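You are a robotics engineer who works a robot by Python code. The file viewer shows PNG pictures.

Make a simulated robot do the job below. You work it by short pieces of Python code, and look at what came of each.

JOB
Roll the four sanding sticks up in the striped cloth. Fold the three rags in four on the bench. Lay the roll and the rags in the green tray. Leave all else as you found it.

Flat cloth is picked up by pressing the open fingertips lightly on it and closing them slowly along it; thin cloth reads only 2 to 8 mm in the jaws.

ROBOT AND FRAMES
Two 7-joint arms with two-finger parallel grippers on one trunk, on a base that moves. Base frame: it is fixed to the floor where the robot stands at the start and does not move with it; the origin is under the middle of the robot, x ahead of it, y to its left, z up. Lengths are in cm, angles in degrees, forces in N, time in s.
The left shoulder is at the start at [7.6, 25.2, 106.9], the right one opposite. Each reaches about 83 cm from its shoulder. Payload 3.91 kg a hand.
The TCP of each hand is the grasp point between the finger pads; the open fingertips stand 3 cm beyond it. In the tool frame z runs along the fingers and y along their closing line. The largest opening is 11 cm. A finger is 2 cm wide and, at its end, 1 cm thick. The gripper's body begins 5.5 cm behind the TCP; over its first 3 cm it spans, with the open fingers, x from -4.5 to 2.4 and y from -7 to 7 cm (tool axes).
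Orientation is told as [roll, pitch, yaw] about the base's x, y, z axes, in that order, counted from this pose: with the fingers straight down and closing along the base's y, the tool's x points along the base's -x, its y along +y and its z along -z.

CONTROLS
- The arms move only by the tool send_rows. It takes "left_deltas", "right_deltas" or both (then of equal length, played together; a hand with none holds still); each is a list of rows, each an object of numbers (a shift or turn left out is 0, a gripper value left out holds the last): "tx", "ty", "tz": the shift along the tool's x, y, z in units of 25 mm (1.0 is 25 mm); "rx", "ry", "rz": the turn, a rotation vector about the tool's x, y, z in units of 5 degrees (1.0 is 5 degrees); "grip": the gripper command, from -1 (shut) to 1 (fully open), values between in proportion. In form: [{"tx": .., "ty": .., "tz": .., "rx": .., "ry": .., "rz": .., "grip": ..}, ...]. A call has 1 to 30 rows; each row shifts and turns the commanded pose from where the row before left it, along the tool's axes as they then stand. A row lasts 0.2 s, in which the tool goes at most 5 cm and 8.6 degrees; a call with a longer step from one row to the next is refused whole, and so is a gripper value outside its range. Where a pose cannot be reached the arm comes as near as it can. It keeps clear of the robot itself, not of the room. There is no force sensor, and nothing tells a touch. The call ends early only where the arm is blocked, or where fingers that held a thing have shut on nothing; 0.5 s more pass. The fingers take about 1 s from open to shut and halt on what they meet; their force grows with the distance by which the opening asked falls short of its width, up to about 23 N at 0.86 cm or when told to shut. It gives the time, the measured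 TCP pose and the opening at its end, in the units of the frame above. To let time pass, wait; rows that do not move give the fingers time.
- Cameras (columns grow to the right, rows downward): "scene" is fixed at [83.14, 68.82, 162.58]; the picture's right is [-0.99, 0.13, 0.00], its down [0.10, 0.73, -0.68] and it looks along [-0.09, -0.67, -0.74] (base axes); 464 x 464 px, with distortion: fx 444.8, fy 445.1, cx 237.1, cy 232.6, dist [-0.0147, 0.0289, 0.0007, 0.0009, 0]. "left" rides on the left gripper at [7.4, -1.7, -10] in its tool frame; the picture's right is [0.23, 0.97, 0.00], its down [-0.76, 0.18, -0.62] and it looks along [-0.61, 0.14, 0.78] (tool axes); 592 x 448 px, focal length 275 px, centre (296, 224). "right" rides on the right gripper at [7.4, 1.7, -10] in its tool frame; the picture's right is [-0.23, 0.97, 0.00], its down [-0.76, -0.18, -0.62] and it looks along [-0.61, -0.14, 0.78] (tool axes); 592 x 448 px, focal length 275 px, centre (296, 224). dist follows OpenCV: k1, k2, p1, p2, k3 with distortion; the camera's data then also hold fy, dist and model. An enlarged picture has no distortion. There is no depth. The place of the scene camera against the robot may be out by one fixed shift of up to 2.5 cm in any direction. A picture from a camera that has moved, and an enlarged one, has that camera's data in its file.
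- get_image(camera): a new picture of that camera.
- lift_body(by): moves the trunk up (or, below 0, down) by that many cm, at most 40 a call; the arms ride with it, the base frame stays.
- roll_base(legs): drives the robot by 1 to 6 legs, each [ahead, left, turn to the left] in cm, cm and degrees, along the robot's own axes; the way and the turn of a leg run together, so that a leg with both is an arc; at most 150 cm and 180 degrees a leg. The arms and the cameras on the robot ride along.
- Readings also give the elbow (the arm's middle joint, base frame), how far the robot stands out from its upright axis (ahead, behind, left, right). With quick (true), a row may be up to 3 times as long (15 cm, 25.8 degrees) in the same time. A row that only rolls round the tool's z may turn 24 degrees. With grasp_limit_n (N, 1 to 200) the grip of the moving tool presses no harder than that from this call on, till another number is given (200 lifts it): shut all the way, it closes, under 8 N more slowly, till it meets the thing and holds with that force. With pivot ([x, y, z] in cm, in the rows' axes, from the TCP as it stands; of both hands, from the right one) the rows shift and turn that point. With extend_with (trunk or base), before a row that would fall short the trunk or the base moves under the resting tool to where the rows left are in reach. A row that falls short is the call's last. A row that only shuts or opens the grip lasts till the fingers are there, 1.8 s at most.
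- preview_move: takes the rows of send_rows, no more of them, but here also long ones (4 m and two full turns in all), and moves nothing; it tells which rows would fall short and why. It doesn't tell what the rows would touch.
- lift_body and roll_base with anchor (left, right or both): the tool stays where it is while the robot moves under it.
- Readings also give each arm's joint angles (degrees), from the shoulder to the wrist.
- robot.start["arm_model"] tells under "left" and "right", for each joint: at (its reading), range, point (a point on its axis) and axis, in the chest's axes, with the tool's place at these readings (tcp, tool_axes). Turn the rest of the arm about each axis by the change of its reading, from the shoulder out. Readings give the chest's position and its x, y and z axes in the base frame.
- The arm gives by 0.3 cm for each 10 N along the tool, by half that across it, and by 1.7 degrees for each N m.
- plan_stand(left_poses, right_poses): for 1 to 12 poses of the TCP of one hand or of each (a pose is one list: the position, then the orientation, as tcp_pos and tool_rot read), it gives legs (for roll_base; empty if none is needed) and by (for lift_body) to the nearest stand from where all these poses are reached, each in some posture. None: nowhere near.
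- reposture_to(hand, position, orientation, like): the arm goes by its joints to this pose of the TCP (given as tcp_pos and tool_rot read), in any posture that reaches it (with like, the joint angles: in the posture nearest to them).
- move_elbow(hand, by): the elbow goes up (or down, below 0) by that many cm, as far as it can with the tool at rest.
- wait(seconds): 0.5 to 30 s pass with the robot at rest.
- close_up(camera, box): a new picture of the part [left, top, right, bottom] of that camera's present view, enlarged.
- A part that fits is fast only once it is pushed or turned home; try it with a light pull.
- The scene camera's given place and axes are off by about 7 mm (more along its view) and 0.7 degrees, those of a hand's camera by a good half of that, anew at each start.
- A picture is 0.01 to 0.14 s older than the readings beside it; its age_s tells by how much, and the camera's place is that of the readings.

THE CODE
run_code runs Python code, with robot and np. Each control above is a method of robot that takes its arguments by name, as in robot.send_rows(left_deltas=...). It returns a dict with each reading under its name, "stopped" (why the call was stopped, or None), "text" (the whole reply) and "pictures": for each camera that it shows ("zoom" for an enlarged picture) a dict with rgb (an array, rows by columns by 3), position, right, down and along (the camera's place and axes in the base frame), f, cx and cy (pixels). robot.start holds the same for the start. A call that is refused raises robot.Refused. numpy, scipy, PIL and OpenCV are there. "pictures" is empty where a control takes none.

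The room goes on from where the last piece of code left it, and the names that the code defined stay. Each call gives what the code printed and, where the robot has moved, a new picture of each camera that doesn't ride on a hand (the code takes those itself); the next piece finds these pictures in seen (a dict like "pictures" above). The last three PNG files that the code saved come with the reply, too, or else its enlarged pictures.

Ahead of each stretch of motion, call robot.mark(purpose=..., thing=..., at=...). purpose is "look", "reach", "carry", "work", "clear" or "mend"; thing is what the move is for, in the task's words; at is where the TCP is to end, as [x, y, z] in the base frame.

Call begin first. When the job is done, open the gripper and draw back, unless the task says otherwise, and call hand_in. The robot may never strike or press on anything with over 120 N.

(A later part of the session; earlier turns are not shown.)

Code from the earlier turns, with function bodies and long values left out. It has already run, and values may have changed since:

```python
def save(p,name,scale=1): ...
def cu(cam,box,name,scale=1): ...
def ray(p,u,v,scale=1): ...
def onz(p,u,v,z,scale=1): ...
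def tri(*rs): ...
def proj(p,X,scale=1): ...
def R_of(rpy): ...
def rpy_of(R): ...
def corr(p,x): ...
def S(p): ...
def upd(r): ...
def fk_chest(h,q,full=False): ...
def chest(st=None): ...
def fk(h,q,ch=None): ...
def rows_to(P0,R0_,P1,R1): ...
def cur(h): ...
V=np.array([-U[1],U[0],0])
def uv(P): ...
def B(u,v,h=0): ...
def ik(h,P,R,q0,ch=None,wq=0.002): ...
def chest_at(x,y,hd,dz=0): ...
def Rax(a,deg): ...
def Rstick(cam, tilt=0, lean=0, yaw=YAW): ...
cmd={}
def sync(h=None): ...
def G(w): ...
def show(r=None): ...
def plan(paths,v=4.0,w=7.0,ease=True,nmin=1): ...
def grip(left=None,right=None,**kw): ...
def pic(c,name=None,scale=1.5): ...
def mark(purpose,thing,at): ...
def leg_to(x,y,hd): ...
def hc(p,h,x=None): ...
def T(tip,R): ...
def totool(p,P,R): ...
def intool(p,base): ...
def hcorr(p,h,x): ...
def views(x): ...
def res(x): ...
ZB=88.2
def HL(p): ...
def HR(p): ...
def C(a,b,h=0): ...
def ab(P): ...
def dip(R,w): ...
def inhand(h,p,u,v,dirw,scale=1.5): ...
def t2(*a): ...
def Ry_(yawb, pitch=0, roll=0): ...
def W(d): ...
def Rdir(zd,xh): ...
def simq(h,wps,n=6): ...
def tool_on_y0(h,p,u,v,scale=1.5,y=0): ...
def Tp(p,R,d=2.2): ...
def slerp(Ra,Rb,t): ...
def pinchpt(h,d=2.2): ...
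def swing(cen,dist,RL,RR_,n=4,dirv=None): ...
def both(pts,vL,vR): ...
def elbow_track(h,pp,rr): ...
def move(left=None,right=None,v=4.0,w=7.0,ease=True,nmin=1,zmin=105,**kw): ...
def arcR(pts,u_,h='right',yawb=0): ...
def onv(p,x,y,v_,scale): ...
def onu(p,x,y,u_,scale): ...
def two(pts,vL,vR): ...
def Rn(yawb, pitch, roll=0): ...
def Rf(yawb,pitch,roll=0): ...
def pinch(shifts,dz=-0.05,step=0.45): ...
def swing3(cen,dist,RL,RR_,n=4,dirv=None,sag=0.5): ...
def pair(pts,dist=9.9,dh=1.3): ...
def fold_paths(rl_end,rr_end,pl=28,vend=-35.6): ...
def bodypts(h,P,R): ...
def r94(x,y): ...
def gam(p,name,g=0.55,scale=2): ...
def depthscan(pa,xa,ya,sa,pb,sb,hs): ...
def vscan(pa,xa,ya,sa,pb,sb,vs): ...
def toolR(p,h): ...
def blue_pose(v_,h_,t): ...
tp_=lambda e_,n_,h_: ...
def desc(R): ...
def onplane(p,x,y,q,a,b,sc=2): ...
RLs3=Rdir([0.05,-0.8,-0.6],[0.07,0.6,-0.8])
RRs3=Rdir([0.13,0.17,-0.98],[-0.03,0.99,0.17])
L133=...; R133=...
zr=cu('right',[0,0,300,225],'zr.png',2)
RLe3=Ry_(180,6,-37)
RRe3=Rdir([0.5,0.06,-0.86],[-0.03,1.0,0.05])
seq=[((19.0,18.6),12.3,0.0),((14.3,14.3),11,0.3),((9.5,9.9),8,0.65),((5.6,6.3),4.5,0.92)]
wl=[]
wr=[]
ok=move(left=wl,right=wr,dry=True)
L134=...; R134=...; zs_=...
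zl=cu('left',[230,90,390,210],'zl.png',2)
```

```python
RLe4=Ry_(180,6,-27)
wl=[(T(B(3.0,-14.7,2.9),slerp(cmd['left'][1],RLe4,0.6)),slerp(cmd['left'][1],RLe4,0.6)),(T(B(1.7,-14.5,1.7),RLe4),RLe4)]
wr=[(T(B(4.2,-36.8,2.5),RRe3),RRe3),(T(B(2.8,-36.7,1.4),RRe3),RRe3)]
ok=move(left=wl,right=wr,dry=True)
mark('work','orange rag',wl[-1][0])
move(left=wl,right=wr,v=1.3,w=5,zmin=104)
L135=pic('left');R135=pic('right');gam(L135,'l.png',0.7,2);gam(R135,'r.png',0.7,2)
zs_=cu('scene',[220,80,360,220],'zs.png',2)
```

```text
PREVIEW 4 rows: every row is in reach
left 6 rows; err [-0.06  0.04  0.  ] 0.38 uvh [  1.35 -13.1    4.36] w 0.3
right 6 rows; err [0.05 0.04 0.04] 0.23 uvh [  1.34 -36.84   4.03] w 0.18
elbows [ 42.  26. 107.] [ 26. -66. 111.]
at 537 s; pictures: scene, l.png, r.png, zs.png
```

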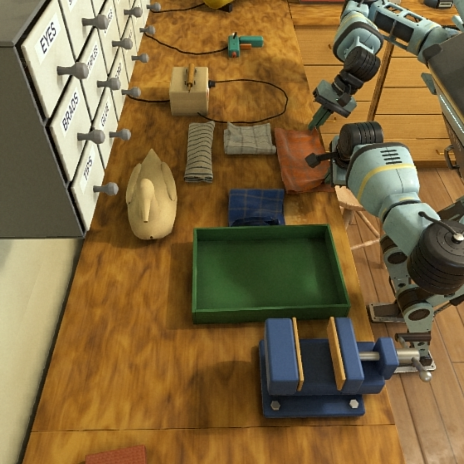

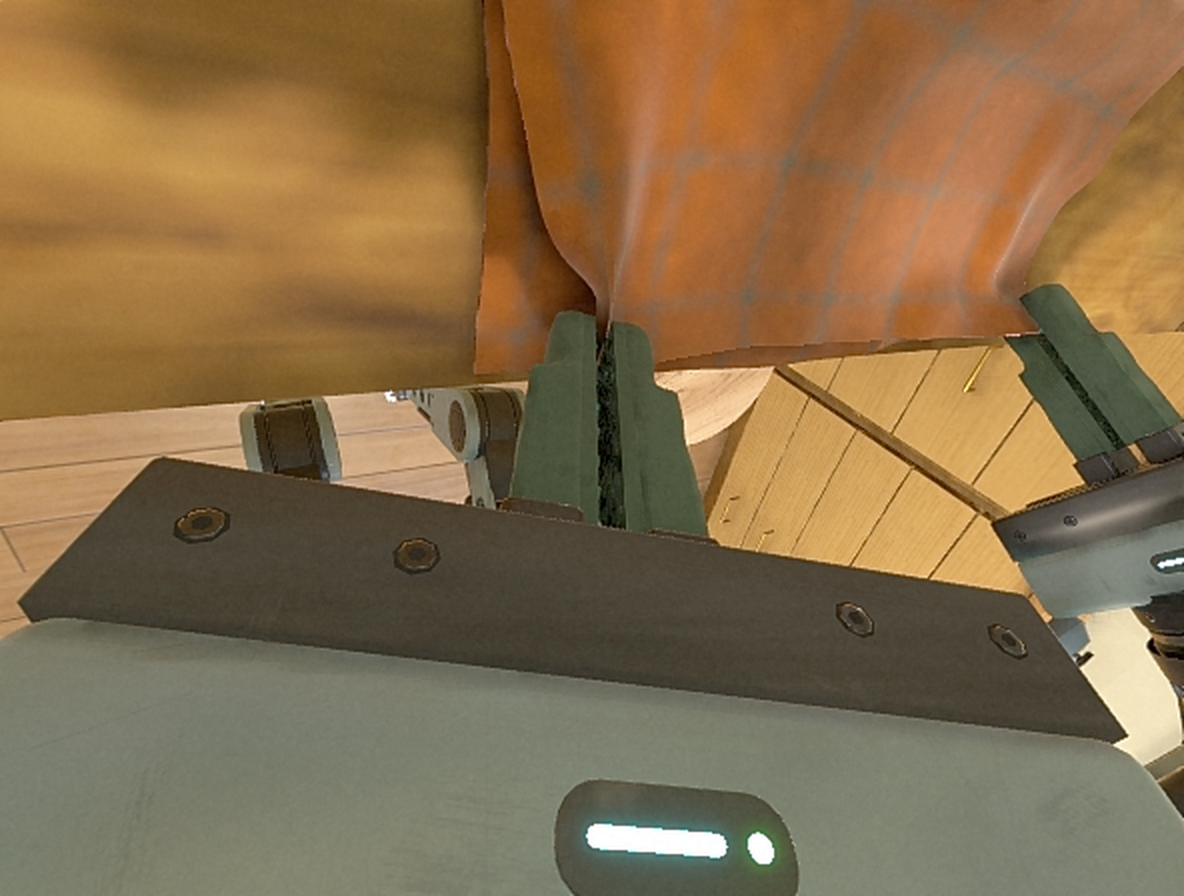

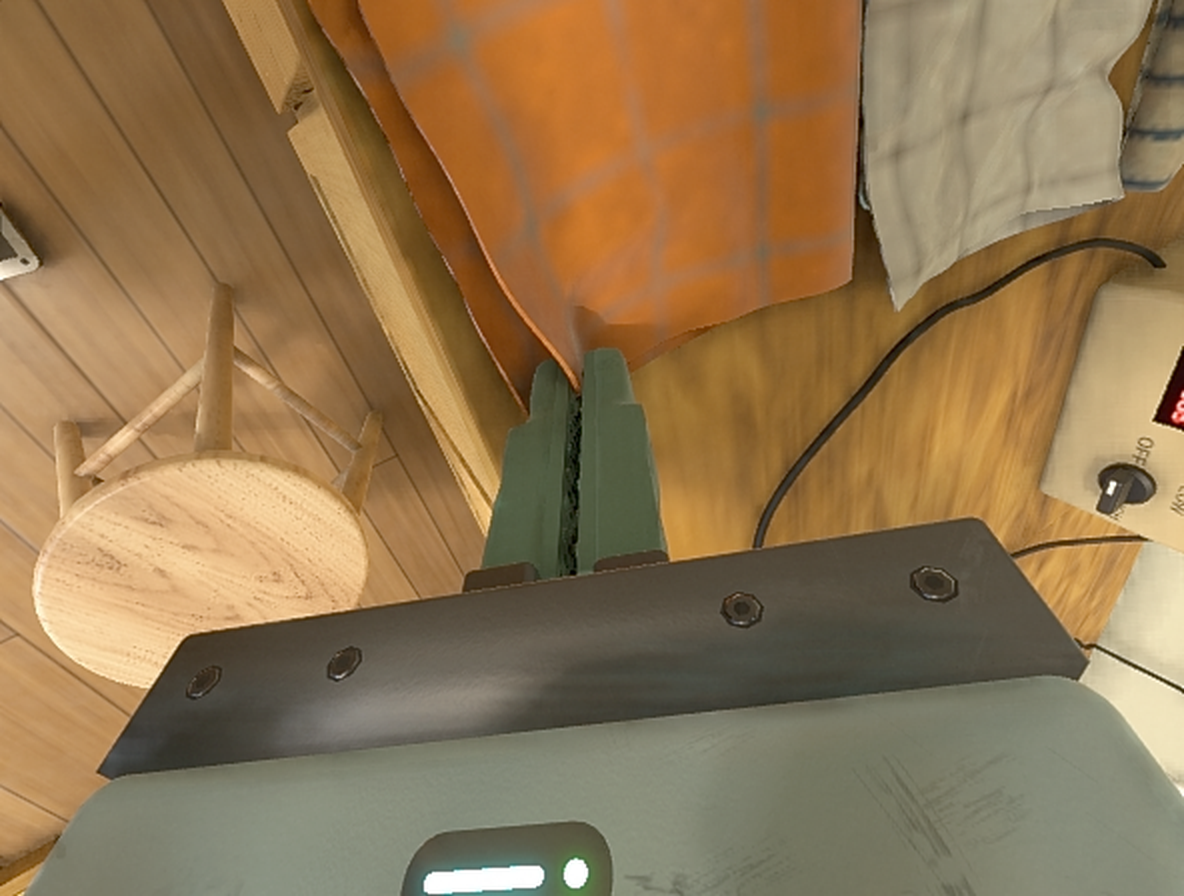

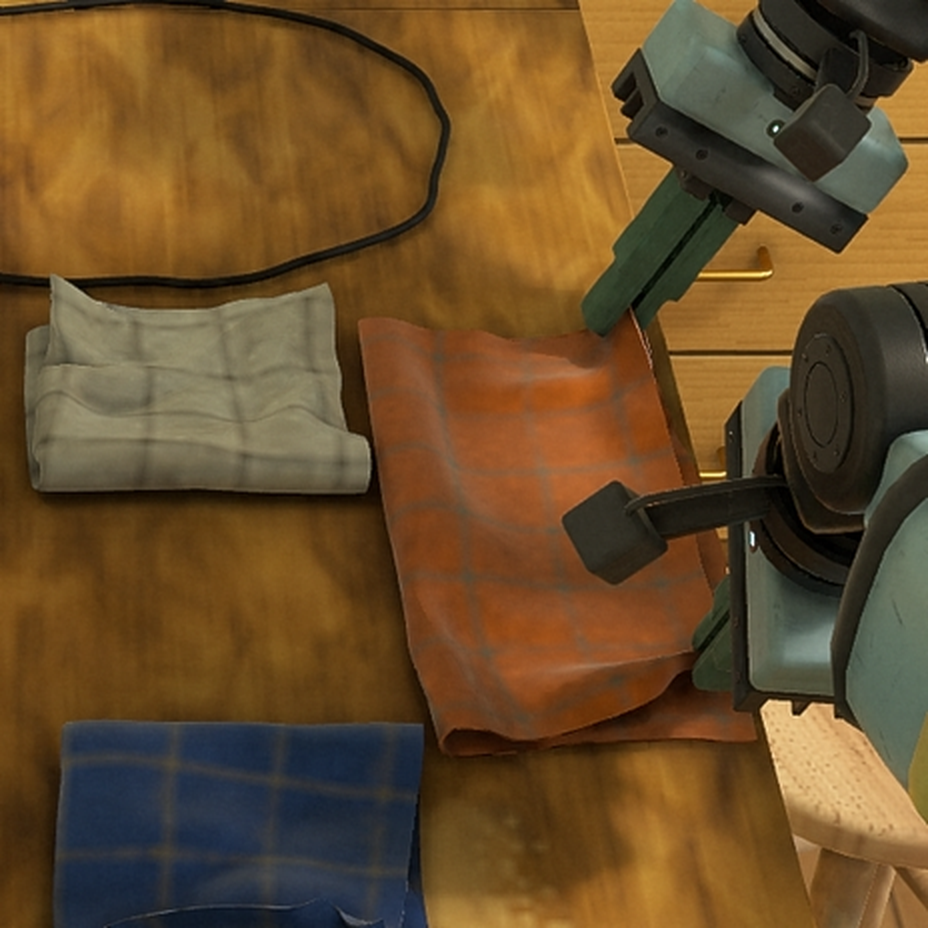

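```python
mark('clear','orange rag',T(B(1.7,-11.5,6),RLe4))
wl=[(T(B(1.7,-13.2,1.7),RLe4),RLe4,2.7),(T(B(1.7,-12.2,3.2),RLe4),RLe4,3.4),(T(B(1.5,-11.5,6.5),RLe4),RLe4,3.8)]
wr=[(T(B(1.9,-36.7,1.55),RRe3),RRe3,2.4),(T(B(0.9,-36.7,3.0),RRe3),RRe3,3.2),(T(B(1.0,-36.0,7),RRe3),RRe3,3.8)]
move(left=wl,right=wr,v=1.3,w=5,zmin=104)
L136=pic('left');R136=pic('right');gam(L136,'l.png',0.7,2);gam(R136,'r.png',0.7,2)
zs_=cu('scene',[220,80,360,220],'zs.png',2)
for n_ in ['L103','R103','R104','L105','R105','L106','R106','L107','R107','L124','R124','L125','R125']:
    p=globals()[n_];h='left' if n_[0]=='L' else 'right'
    Rt=toolR(p,h);cy=-1.7 if h=='left' else 1.7
    tipp=np.array(p['position'])-Rt@np.array([7.4,cy,-13])
    print(n_,uv(tipp).round(1),desc(Rt))
```

```text
left 8 rows; err [-0.06  0.03 -0.01] 0.25 uvh [  1.16 -10.11   9.15] w 3.74
right 8 rows; err [0.01 0.01 0.03] 0.2 uvh [ -0.5  -36.17   9.62] w 3.89
elbows [ 40.  28. 109.] [ 26. -66. 114.]
L103 [ 16.6 -15.5   1.8] ('z', array([ 0.52, -0.44, -0.73]), 'x', array([0.82, 0.01, 0.57]))
R103 [ 25.1 -13.1   2.8] ('z', array([-0.23, -0.09, -0.97]), 'x', array([ 0.97,  0.01, -0.23]))
R104 [ 24.7 -13.    0.6] ('z', array([-0.23, -0.09, -0.97]), 'x', array([ 0.97,  0.01, -0.23]))
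L105 [ 16.6 -15.5   1.8] ('z', array([ 0.52, -0.44, -0.73]), 'x', array([0.82, 0.01, 0.57]))
R105 [ 24.7 -14.7   0.5] ('z', array([-0.23, -0.09, -0.97]), 'x', array([ 0.97,  0.  , -0.23]))
L106 [ 16.1 -35.8   2.4] ('z', array([ 0.39, -0.11, -0.92]), 'x', array([0.92, 0.  , 0.39]))
R106 [ 25.  -36.4   2.2] ('z', array([-0.22,  0.25, -0.94]), 'x', array([ 0.97,  0.01, -0.23]))
L107 [ 15.3 -36.4   8.1] ('z', array([ 0.37, -0.28, -0.89]), 'x', array([0.92, 0.  , 0.39]))
R107 [ 25.3 -38.1   8.1] ('z', array([-0.23,  0.07, -0.97]), 'x', array([ 0.97,  0.01, -0.23]))
L124 [ 24.3 -22.5   3.4] ('z', array([-0.2 ,  0.08, -0.98]), 'x', array([ 0.98,  0.  , -0.2 ]))
R124 [ 15.1 -21.6   3.3] ('z', array([ 0.44,  0.09, -0.89]), 'x', array([ 0.89, -0.  ,  0.45]))
L125 [25.  -3.8  4.5] ('z', array([-0.19, -0.2 , -0.96]), 'x', array([ 0.98, -0.  , -0.2 ]))
R125 [16.3 -4.   4.6] ('z', array([ 0.39,  0.15, -0.91]), 'x', array([0.92, 0.  , 0.4 ]))
at 540 s; pictures: scene, l.png, r.png, zs.png
```

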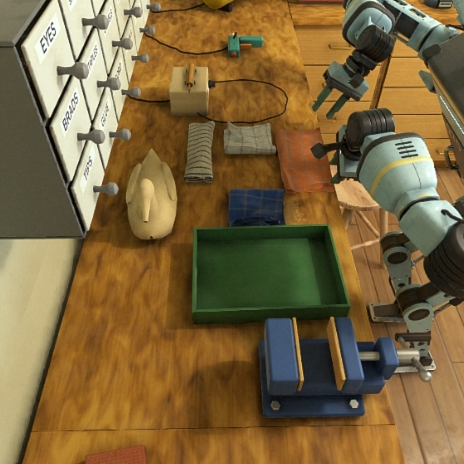

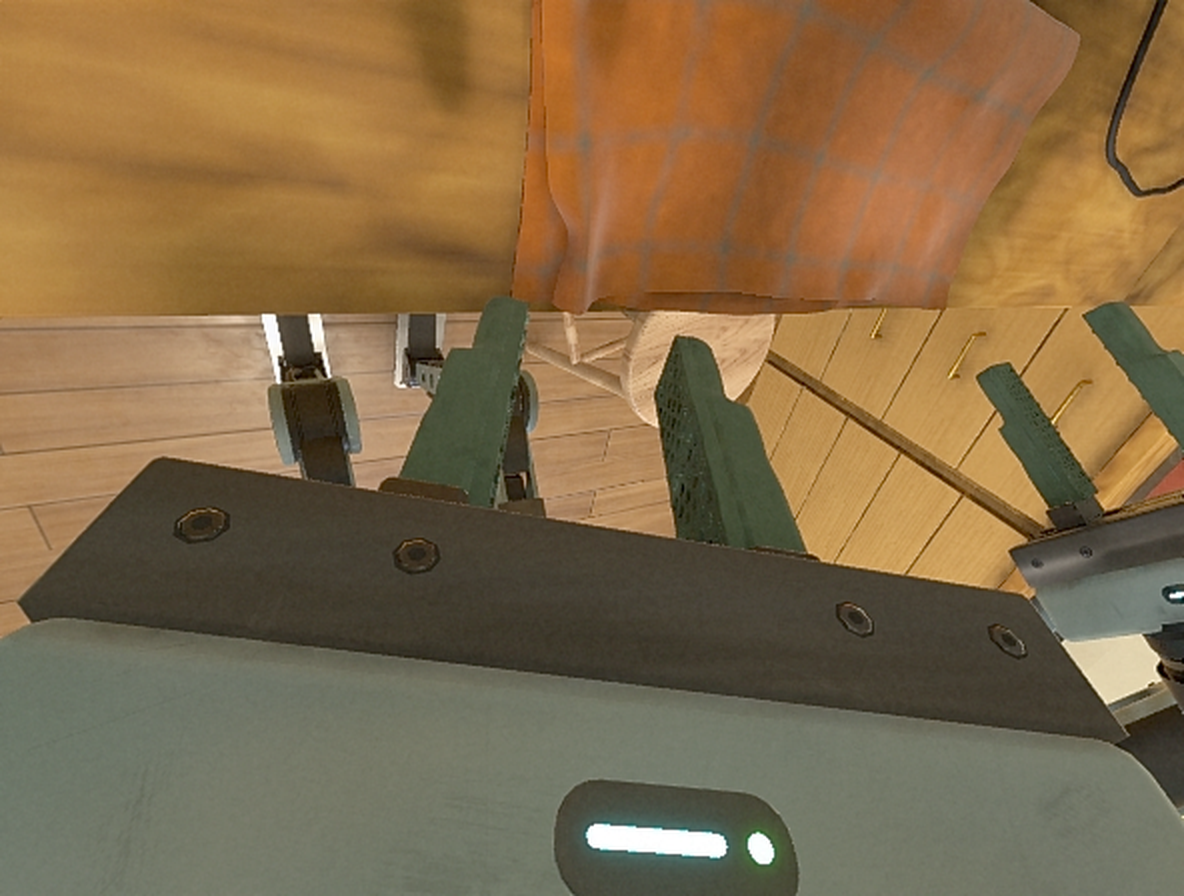

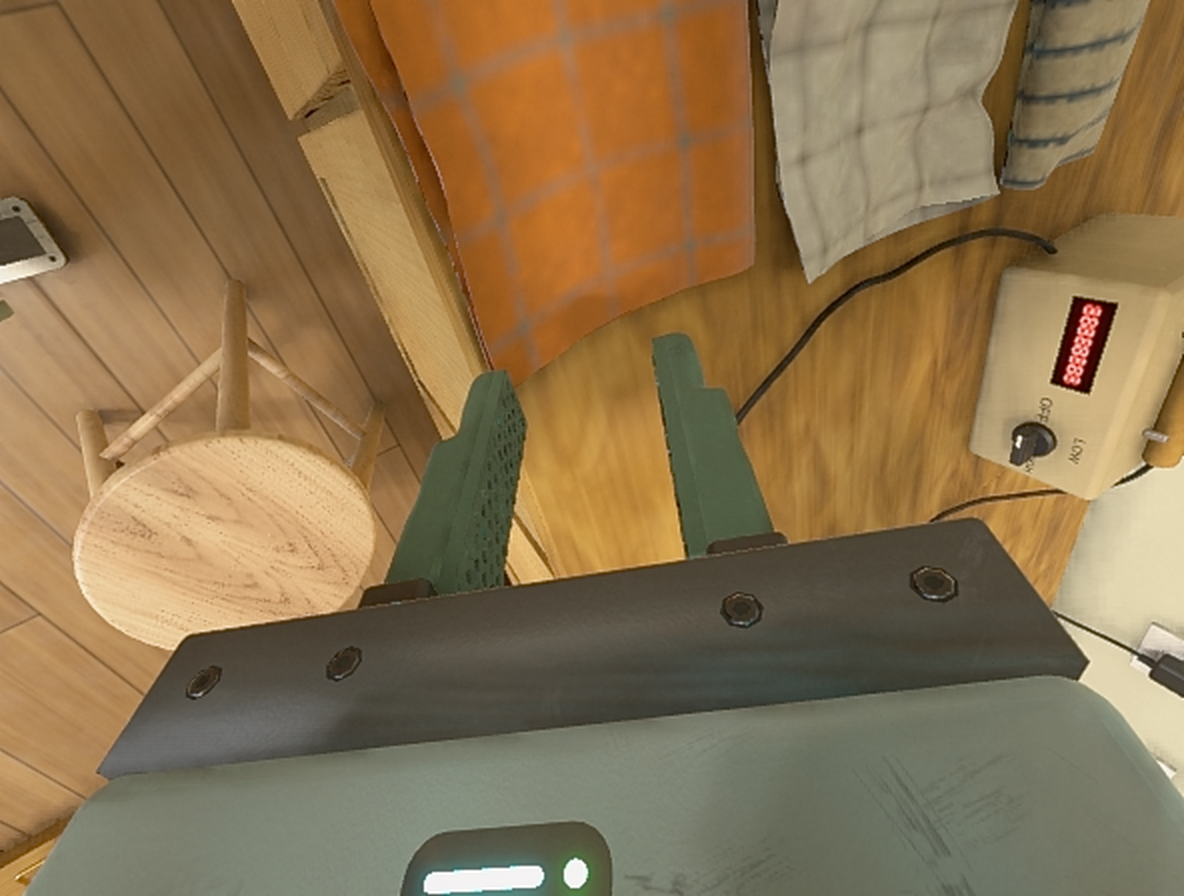

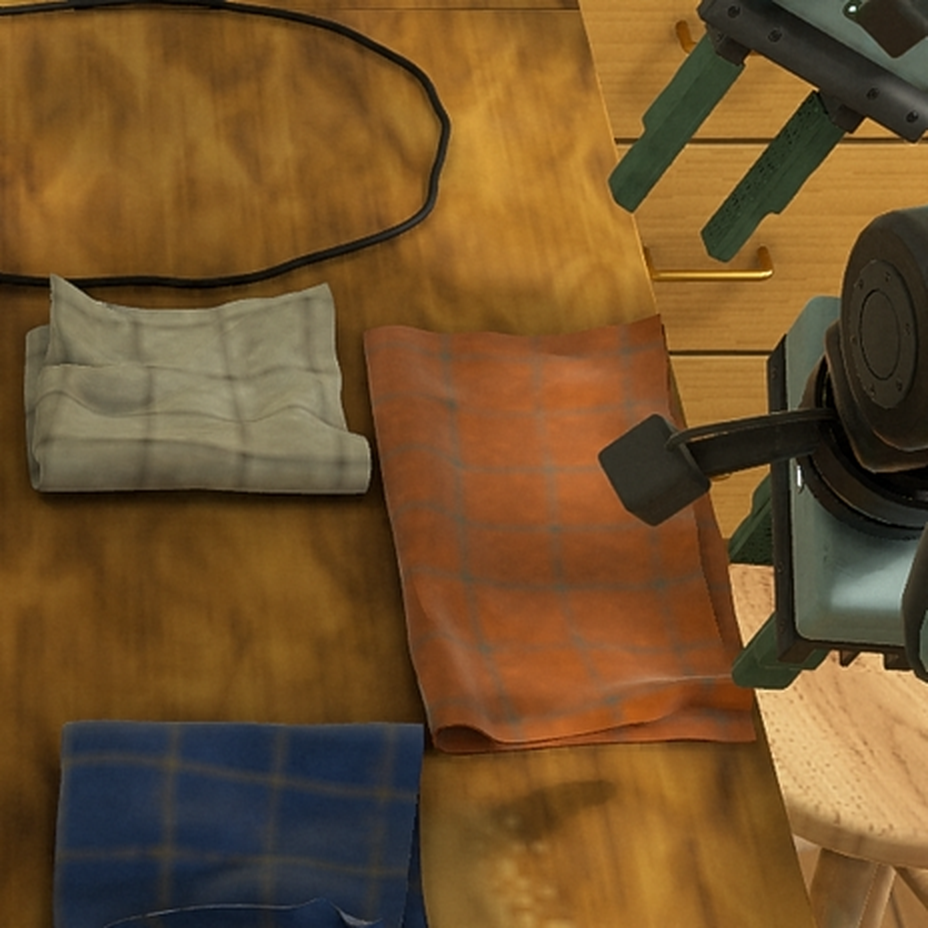

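```python
for nm_,xy in dict(nl=(756,741),fl=(436,750),nr=(661,315),fr=(364,330),t1=(510,742),t2=(640,722),t3=(700,703)).items():
    print(nm_,uv(onz(S(zs_),*xy,ZB+0.3,2)).round(2))
print([uv(onz(HL(L136),*xy,ZB+0.2,2)).round(2).tolist() for xy in [(513,295),(526,160),(532,5),(553,303),(567,230),(547,165)]])
RN4=Ry_(180,30,-5);RF4=Ry_(180,-13,-5)
Rl0=cmd['left'][1];Rr0=cmd['right'][1]
wl=[];wr=[]
for t,(pl_,pr_) in zip((0.6,0.95,1),[((1.8,-12,6.3),(7.5,-30,8.5)),((2.3,-13,5),(11.3,-19,6.5)),((2.5,-13.3,3.3),(10.8,-13.0,3.3))]):
    Rl_=slerp(Rl0,RN4,t);Rr_=slerp(Rr0,RF4,t)
    wl.append((T(B(*pl_),Rl_),Rl_,4.2));wr.append((T(B(*pr_),Rr_),Rr_,3.9))
ok=move(left=wl,right=wr,dry=True)
simq('left',wl);simq('right',wr)
```

```text
nl [  0.47 -11.19   0.3 ]
fl [ 12.63 -10.87   0.3 ]
nr [ -0.14 -38.89   0.3 ]
fr [ 13.07 -37.9    0.3 ]
t1 [  9.79 -11.27   0.3 ]
t2 [  4.71 -12.32   0.3 ]
t3 [  2.25 -13.36   0.3 ]
[[0.48, -11.66, 0.2], [4.8, -11.64, 0.2], [8.57, -11.36, 0.2], [0.18, -13.28, 0.2], [2.8, -13.41, 0.2], [4.73, -12.37, 0.2]]
left elbow min z 109.8 end [ 44.  20. 113.] q [ 133.   27.  -94.  129. -112.   86.  102.]
right elbow min z 111.7 end [ 39. -35. 112.] q [130.  -9. -95.  47. -71. 102.  57.]
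PREVIEW 17 rows: every row is in reach
left [132.  36. -87. 128. -98.  79.  92.] 0.0 elb [-8. 24. 24.] wr [-6. -7. 26.]
left [ 134.   29.  -92.  129. -108.   85.  100.] 0.0 elb [-6. 20. 26.] wr [ -8. -11.  24.]
left [ 133.   27.  -94.  129. -112.   86.  102.] 0.0 elb [-6. 19. 25.] wr [ -8. -11.  22.]
right [140.  25. -94. 100. -81. 100.  38.] 0.0 elb [ -5. -55.  28.] wr [  5. -26.  30.]
right [134.   1. -94.  60. -71. 104.  55.] 0.0 elb [ -3. -41.  26.] wr [ 15. -17.  28.]
right [130.  -9. -95.  47. -71. 102.  57.] 0.0 elb [ -4. -35.  24.] wr [ 16. -11.  25.]
at 540 s; pictures: scene
```

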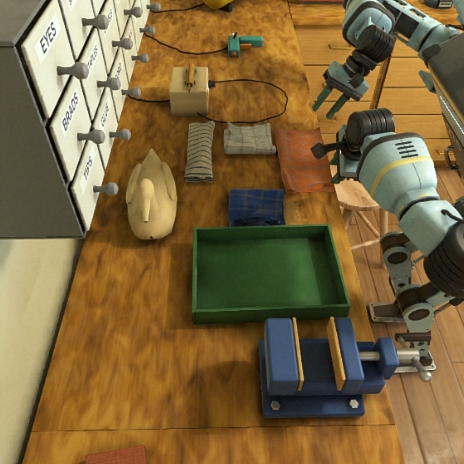

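```python
def or_pose(v_,h_,t,du=0):
    RL=Ry_(180,30-5*t,-5-4*t);RR_=Ry_(180,-13,-5+19*t)
    return (T(B(2.5+du,v_,h_+0.3),RL),RL),(T(B(10.8+du,v_,h_),RR_),RR_)
arc=[(0,1.5),(2,5.3),(6,8.2),(10.5,9),(15,7.3),(18.5,4.4),(20,1.5)]
fl_=[];fr_=[]
for (dv_,h_),t in zip(arc,np.linspace(0,1,7)):
    a,b=or_pose(-15.2-dv_,h_,t);fl_.append(a);fr_.append(b)
ok=move(left=wl+fl_,right=wr+fr_,dry=True)
if ok:
    mark('reach','orange rag',T(B(2.5,-13.3,0.5),RN4))
    move(left=wl,right=wr,v=3.5,w=7)
    L137=pic('left');R137=pic('right');gam(L137,'l.png',0.7,2);gam(R137,'r.png',0.7,2)
    for h in('left','right'): print(h,uv(cur(h)[0]+3*cur(h)[1][:,2]))
```

```text
left elbow min z 109.8 end [ 43.  -1. 112.] q [ 130.   -9.  -93.   94. -108.   82.  102.]
right elbow min z 108.7 end [ 33. -60. 109.] q [125.  37. -89.  85. -69.  91.  50.]
PREVIEW 25 rows: every row is in reach
left 18 rows; err [-0.12 -0.   -0.02] 0.17 uvh [  0.89 -13.05   5.87] w 4.03
right 18 rows; err [ 0.01  0.1  -0.01] 0.22 uvh [ 11.47 -12.64   6.2 ] w 3.89
elbows [ 44.  20. 113.] [ 40. -34. 112.]
left [  2.38 -13.32   3.28]
right [ 10.81 -12.89   3.29]
at 544 s; pictures: scene, l.png, r.png
```

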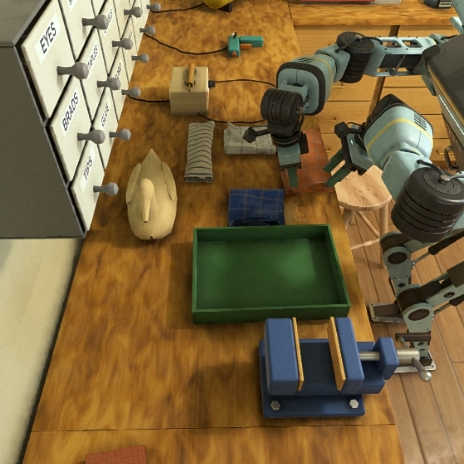

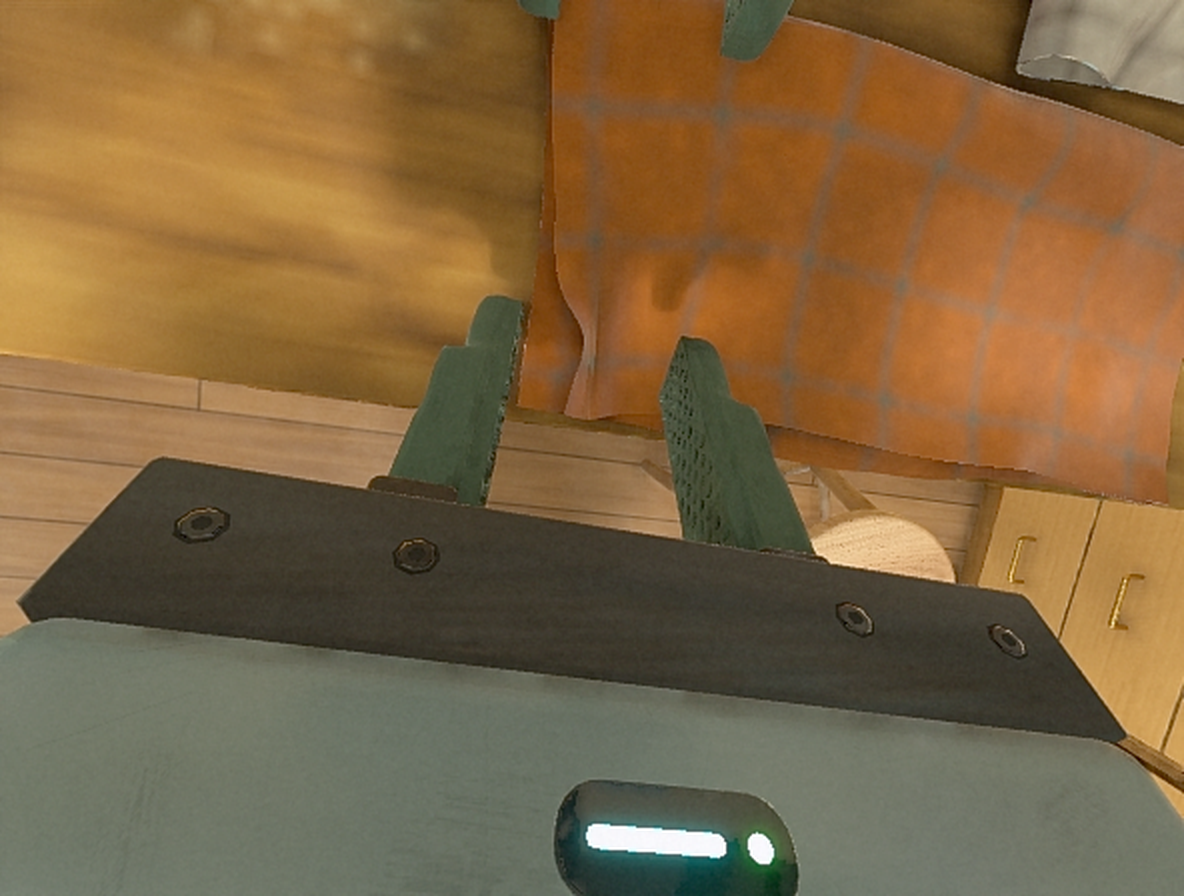

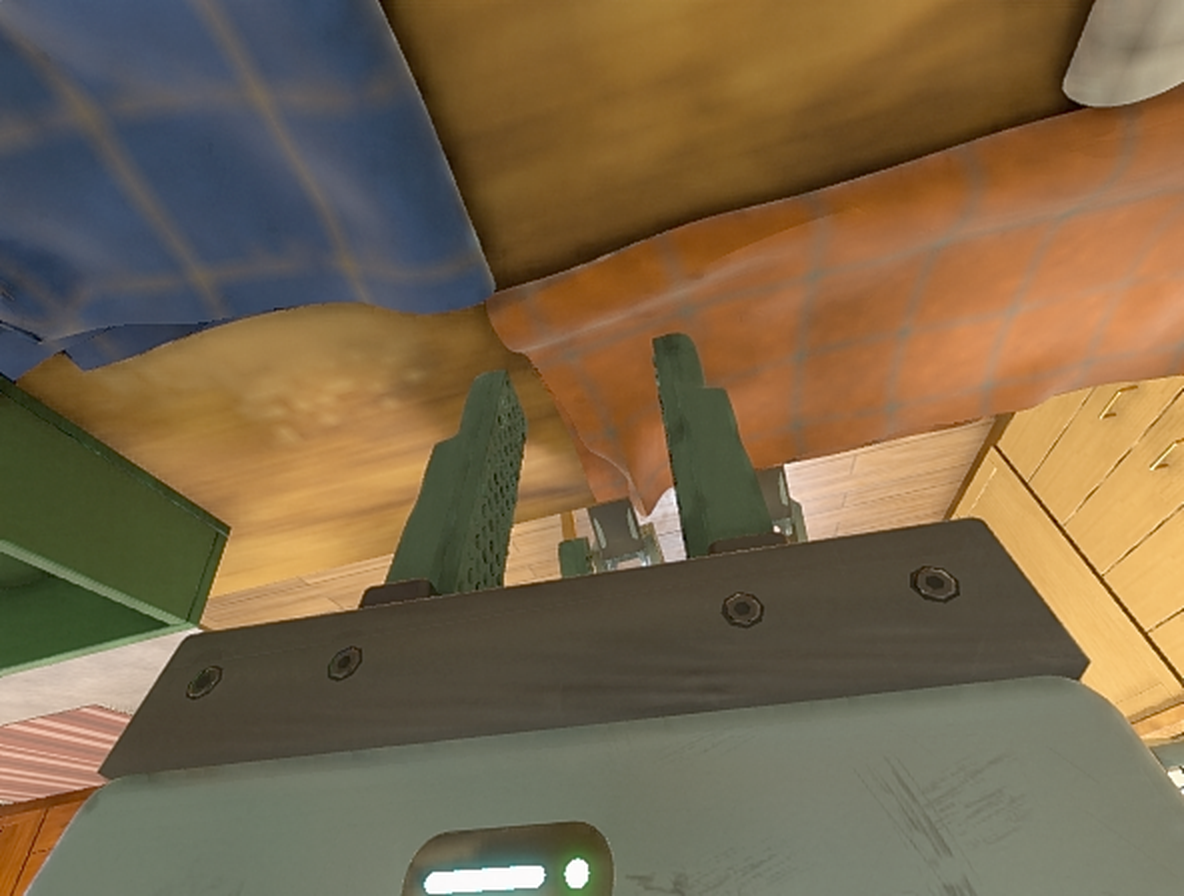

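```python
print('L',[uv(onz(HL(L137),*xy,ZB+0.2,2)).round(2).tolist() for xy in [(519,406),(535,280),(545,150),(553,20),(564,413),(582,345),(557,270),(700,420),(790,432)]])
for hh in (0.3,1.0): print('R',[uv(onz(HR(R137),*xy,ZB+hh,2)).round(2).tolist() for xy in [(486,305),(500,338),(527,358),(560,410),(597,502),(494,291),(560,272),(700,215)]])
zs_=cu('scene',[265,140,345,220],'zs.png',2)
```

```text
L [[0.28, -11.67, 0.2], [4.18, -11.64, 0.2], [7.9, -11.43, 0.2], [11.35, -11.18, 0.2], [0.25, -13.12, 0.2], [2.48, -13.38, 0.2], [4.59, -12.27, 0.2], [0.63, -17.76, 0.2], [0.65, -21.16, 0.2]]
R [[12.11, -10.63, 0.3], [10.84, -10.61, 0.3], [9.79, -11.17, 0.3], [7.07, -11.57, 0.3], [0.75, -11.64, 0.3], [12.5, -11.02, 0.3], [12.54, -13.02, 0.3], [13.12, -17.13, 0.3]]
R [[12.57, -10.8, 1.0], [11.36, -10.78, 1.0], [10.37, -11.31, 1.0], [7.78, -11.69, 1.0], [1.78, -11.76, 1.0], [12.94, -11.16, 1.0], [12.98, -13.06, 1.0], [13.53, -16.98, 1.0]]
at 544 s; pictures: zs.png
```

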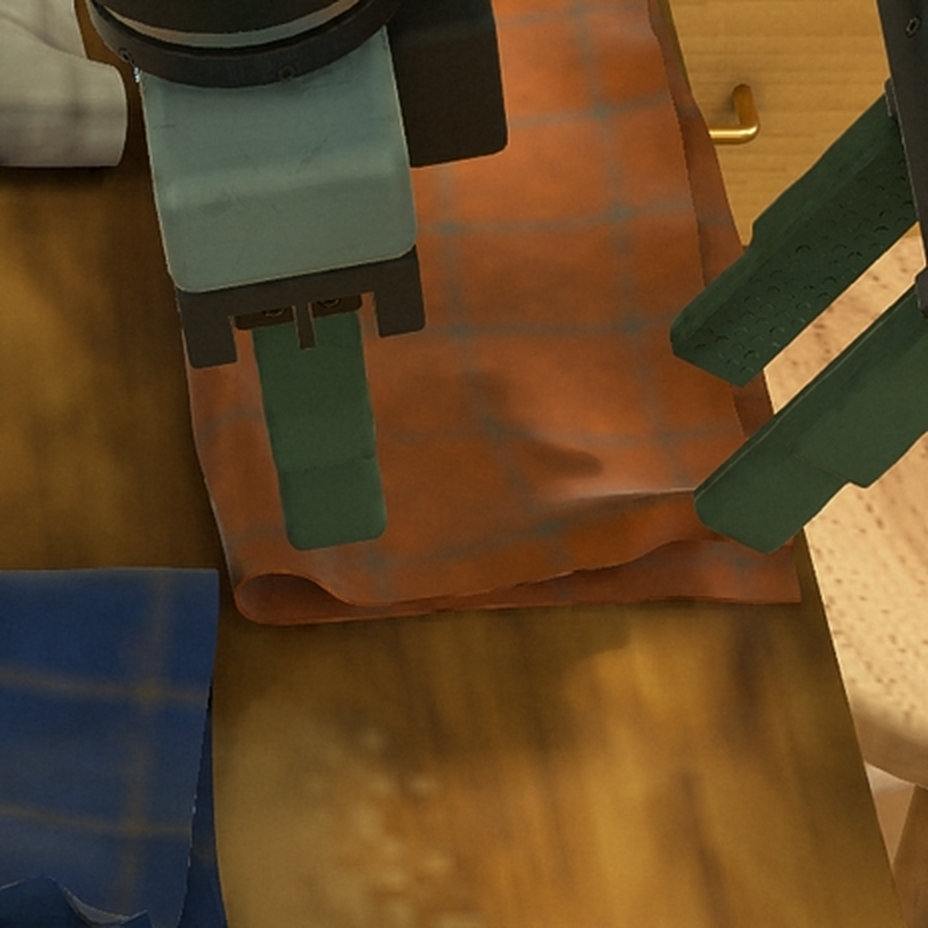

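```python
move(left=[(T(B(2.7,-13.25,0.52),RN4),RN4)],right=[(T(B(10.7,-12.4,0.25),RF4),RF4)],v=1.2)
for h in('left','right'): print(h,uv(cur(h)[0]+3*cur(h)[1][:,2]))
zl=cu('left',[200,80,420,245],'zl.png',2);gam(zl,'zl.png',0.7,1.5)
zr=cu('right',[180,80,400,245],'zr.png',2);gam(zr,'zr.png',0.7,1.5)
```

```text
left 5 rows; err [-0.17 -0.06  0.15] 0.28 uvh [  1.04 -13.07   3.26] w 4.03
right 5 rows; err [ 0.03 -0.04  0.23] 0.32 uvh [ 11.41 -12.18   3.39] w 3.85
elbows [ 44.  20. 112.] [ 40. -34. 110.]
left [  2.54 -13.33   0.68]
right [ 10.75 -12.44   0.47]
at 545 s; pictures: scene, zl.png, zr.png
```

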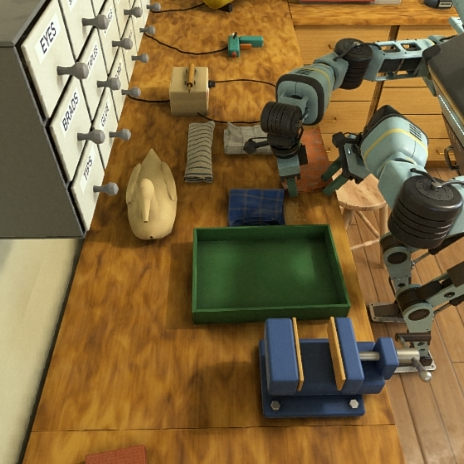

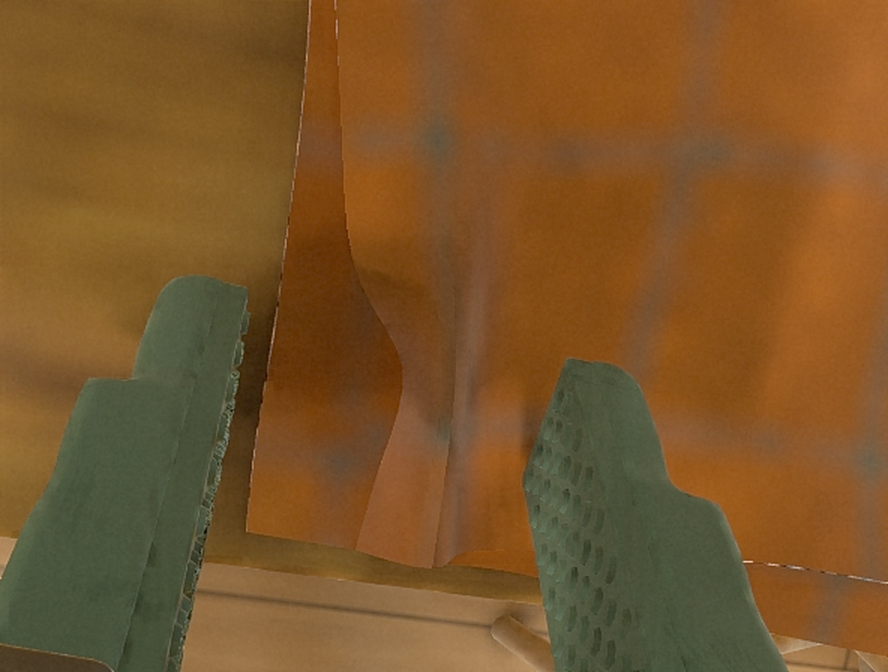

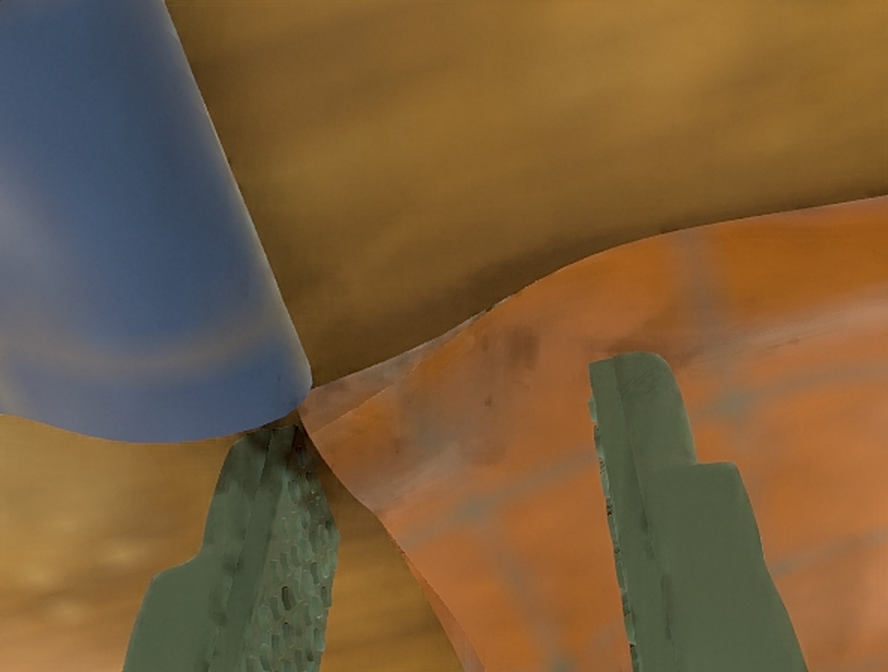

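```python
mark('work','orange rag',cmd['left'][0]-1.85*V)
pinch({'left':-1.85*V,'right':-1.75*V},dz={'left':-0.08,'right':-0.02})
zl=cu('left',[200,80,420,245],'zl.png',2);gam(zl,'zl.png',0.7,1.5)
zr=cu('right',[180,80,400,245],'zr.png',2);gam(zr,'zr.png',0.7,1.5)
zs_=cu('scene',[265,140,345,220],'zs.png',2)
```

```text
left err [-0.07  0.03  0.23] w 0.96 None
right err [-0.05  0.13  0.17] w 0.41 None
at 547 s; pictures: scene, zl.png, zr.png, zs.png
```

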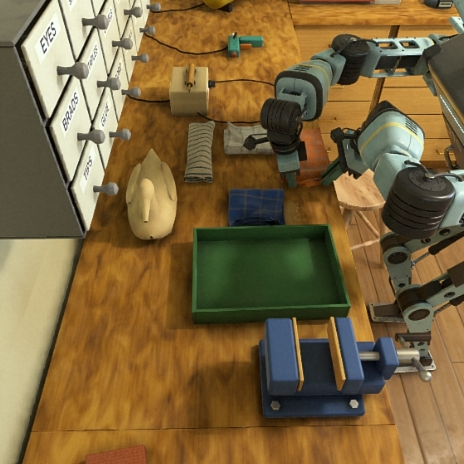

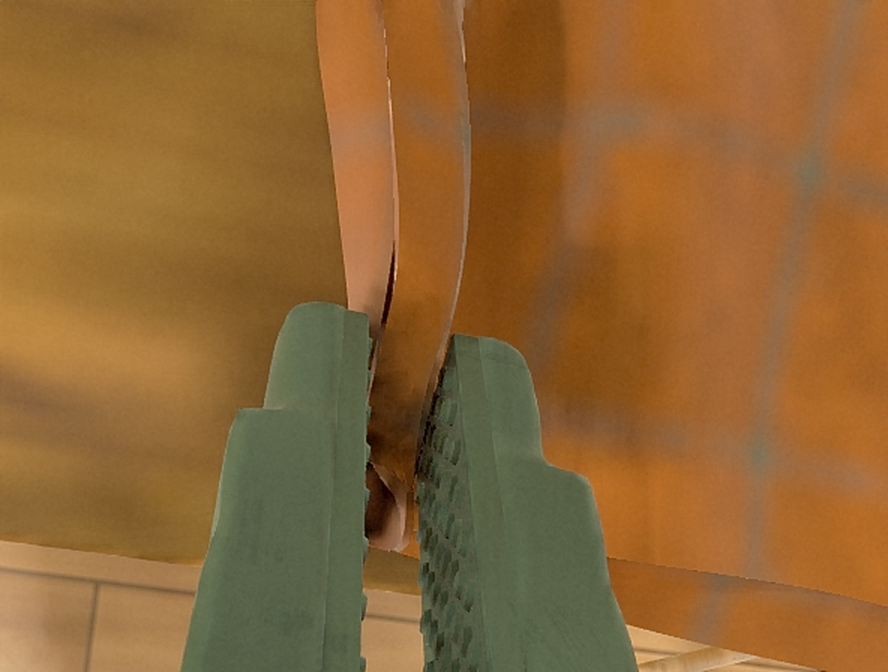

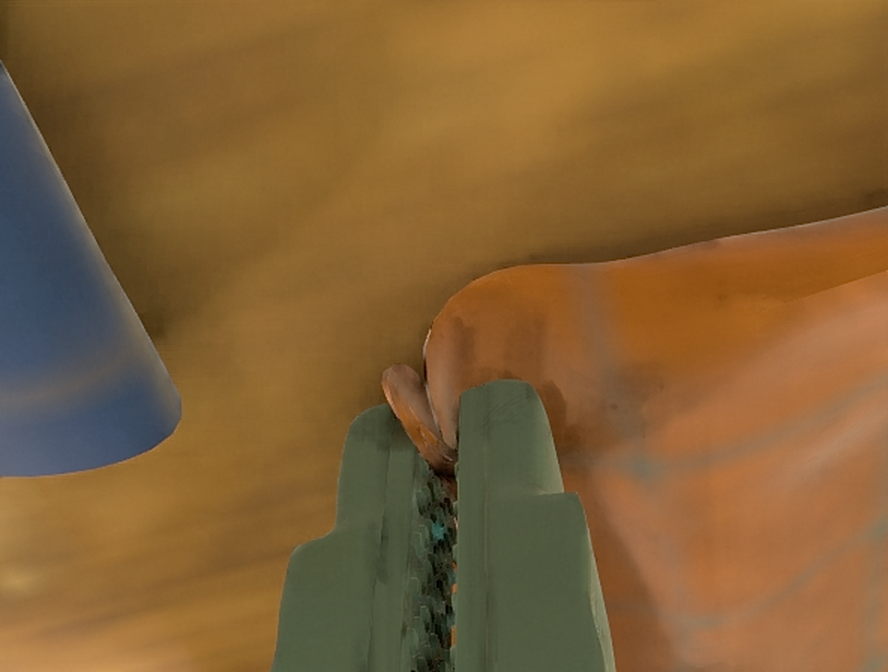

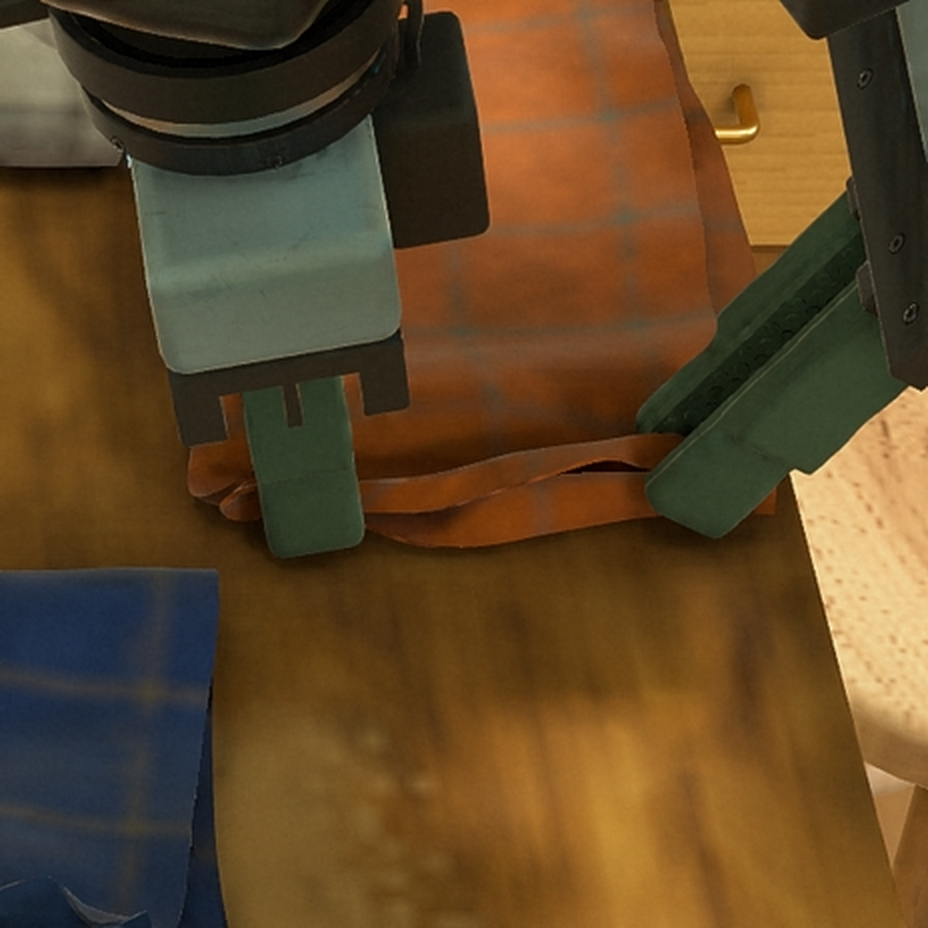

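```python
def or_pose(dv_,h_,t):
    RL=Ry_(180,30-5*t,-5-4*t);RR_=Ry_(180,-13,-5+19*t)
    return (T(B(2.7-0.2*t,-15.1-dv_,h_+0.3),RL),RL),(T(B(10.7+0.3*t,-14.15-0.45*t-dv_,h_),RR_),RR_)
arc=[(0,1.5),(2,5.3),(6,8.2),(10.5,9),(15,7.3),(18.2,4.6)]
fl_=[];fr_=[]
for (dv_,h_),t in zip(arc,np.linspace(0,1,6)):
    a,b=or_pose(dv_,h_,t);fl_.append(a);fr_.append(b)
mark('work','orange rag',fl_[-1][0])
move(left=fl_,right=fr_,v=1.8,w=5)
L138=pic('left');R138=pic('right');gam(L138,'l.png',0.7,2);gam(R138,'r.png',0.7,2)
zs_=cu('scene',[245,90,345,190],'zs.png',2)
for h in('left','right'): print(h,uv(cur(h)[0]+3*cur(h)[1][:,2]))
```

```text
left 17 rows; err [-0.1  -0.   -0.04] 0.32 uvh [  1.15 -32.85   7.55] w 0.89
right 17 rows; err [-0.01  0.08  0.02] 0.31 uvh [ 11.63 -33.44   7.46] w 0.37
elbows [ 43.   1. 114.] [ 34. -58. 110.]
left [  2.42 -33.31   4.87]
right [ 10.97 -32.73   4.62]
at 551 s; pictures: scene, l.png, r.png, zs.png
```

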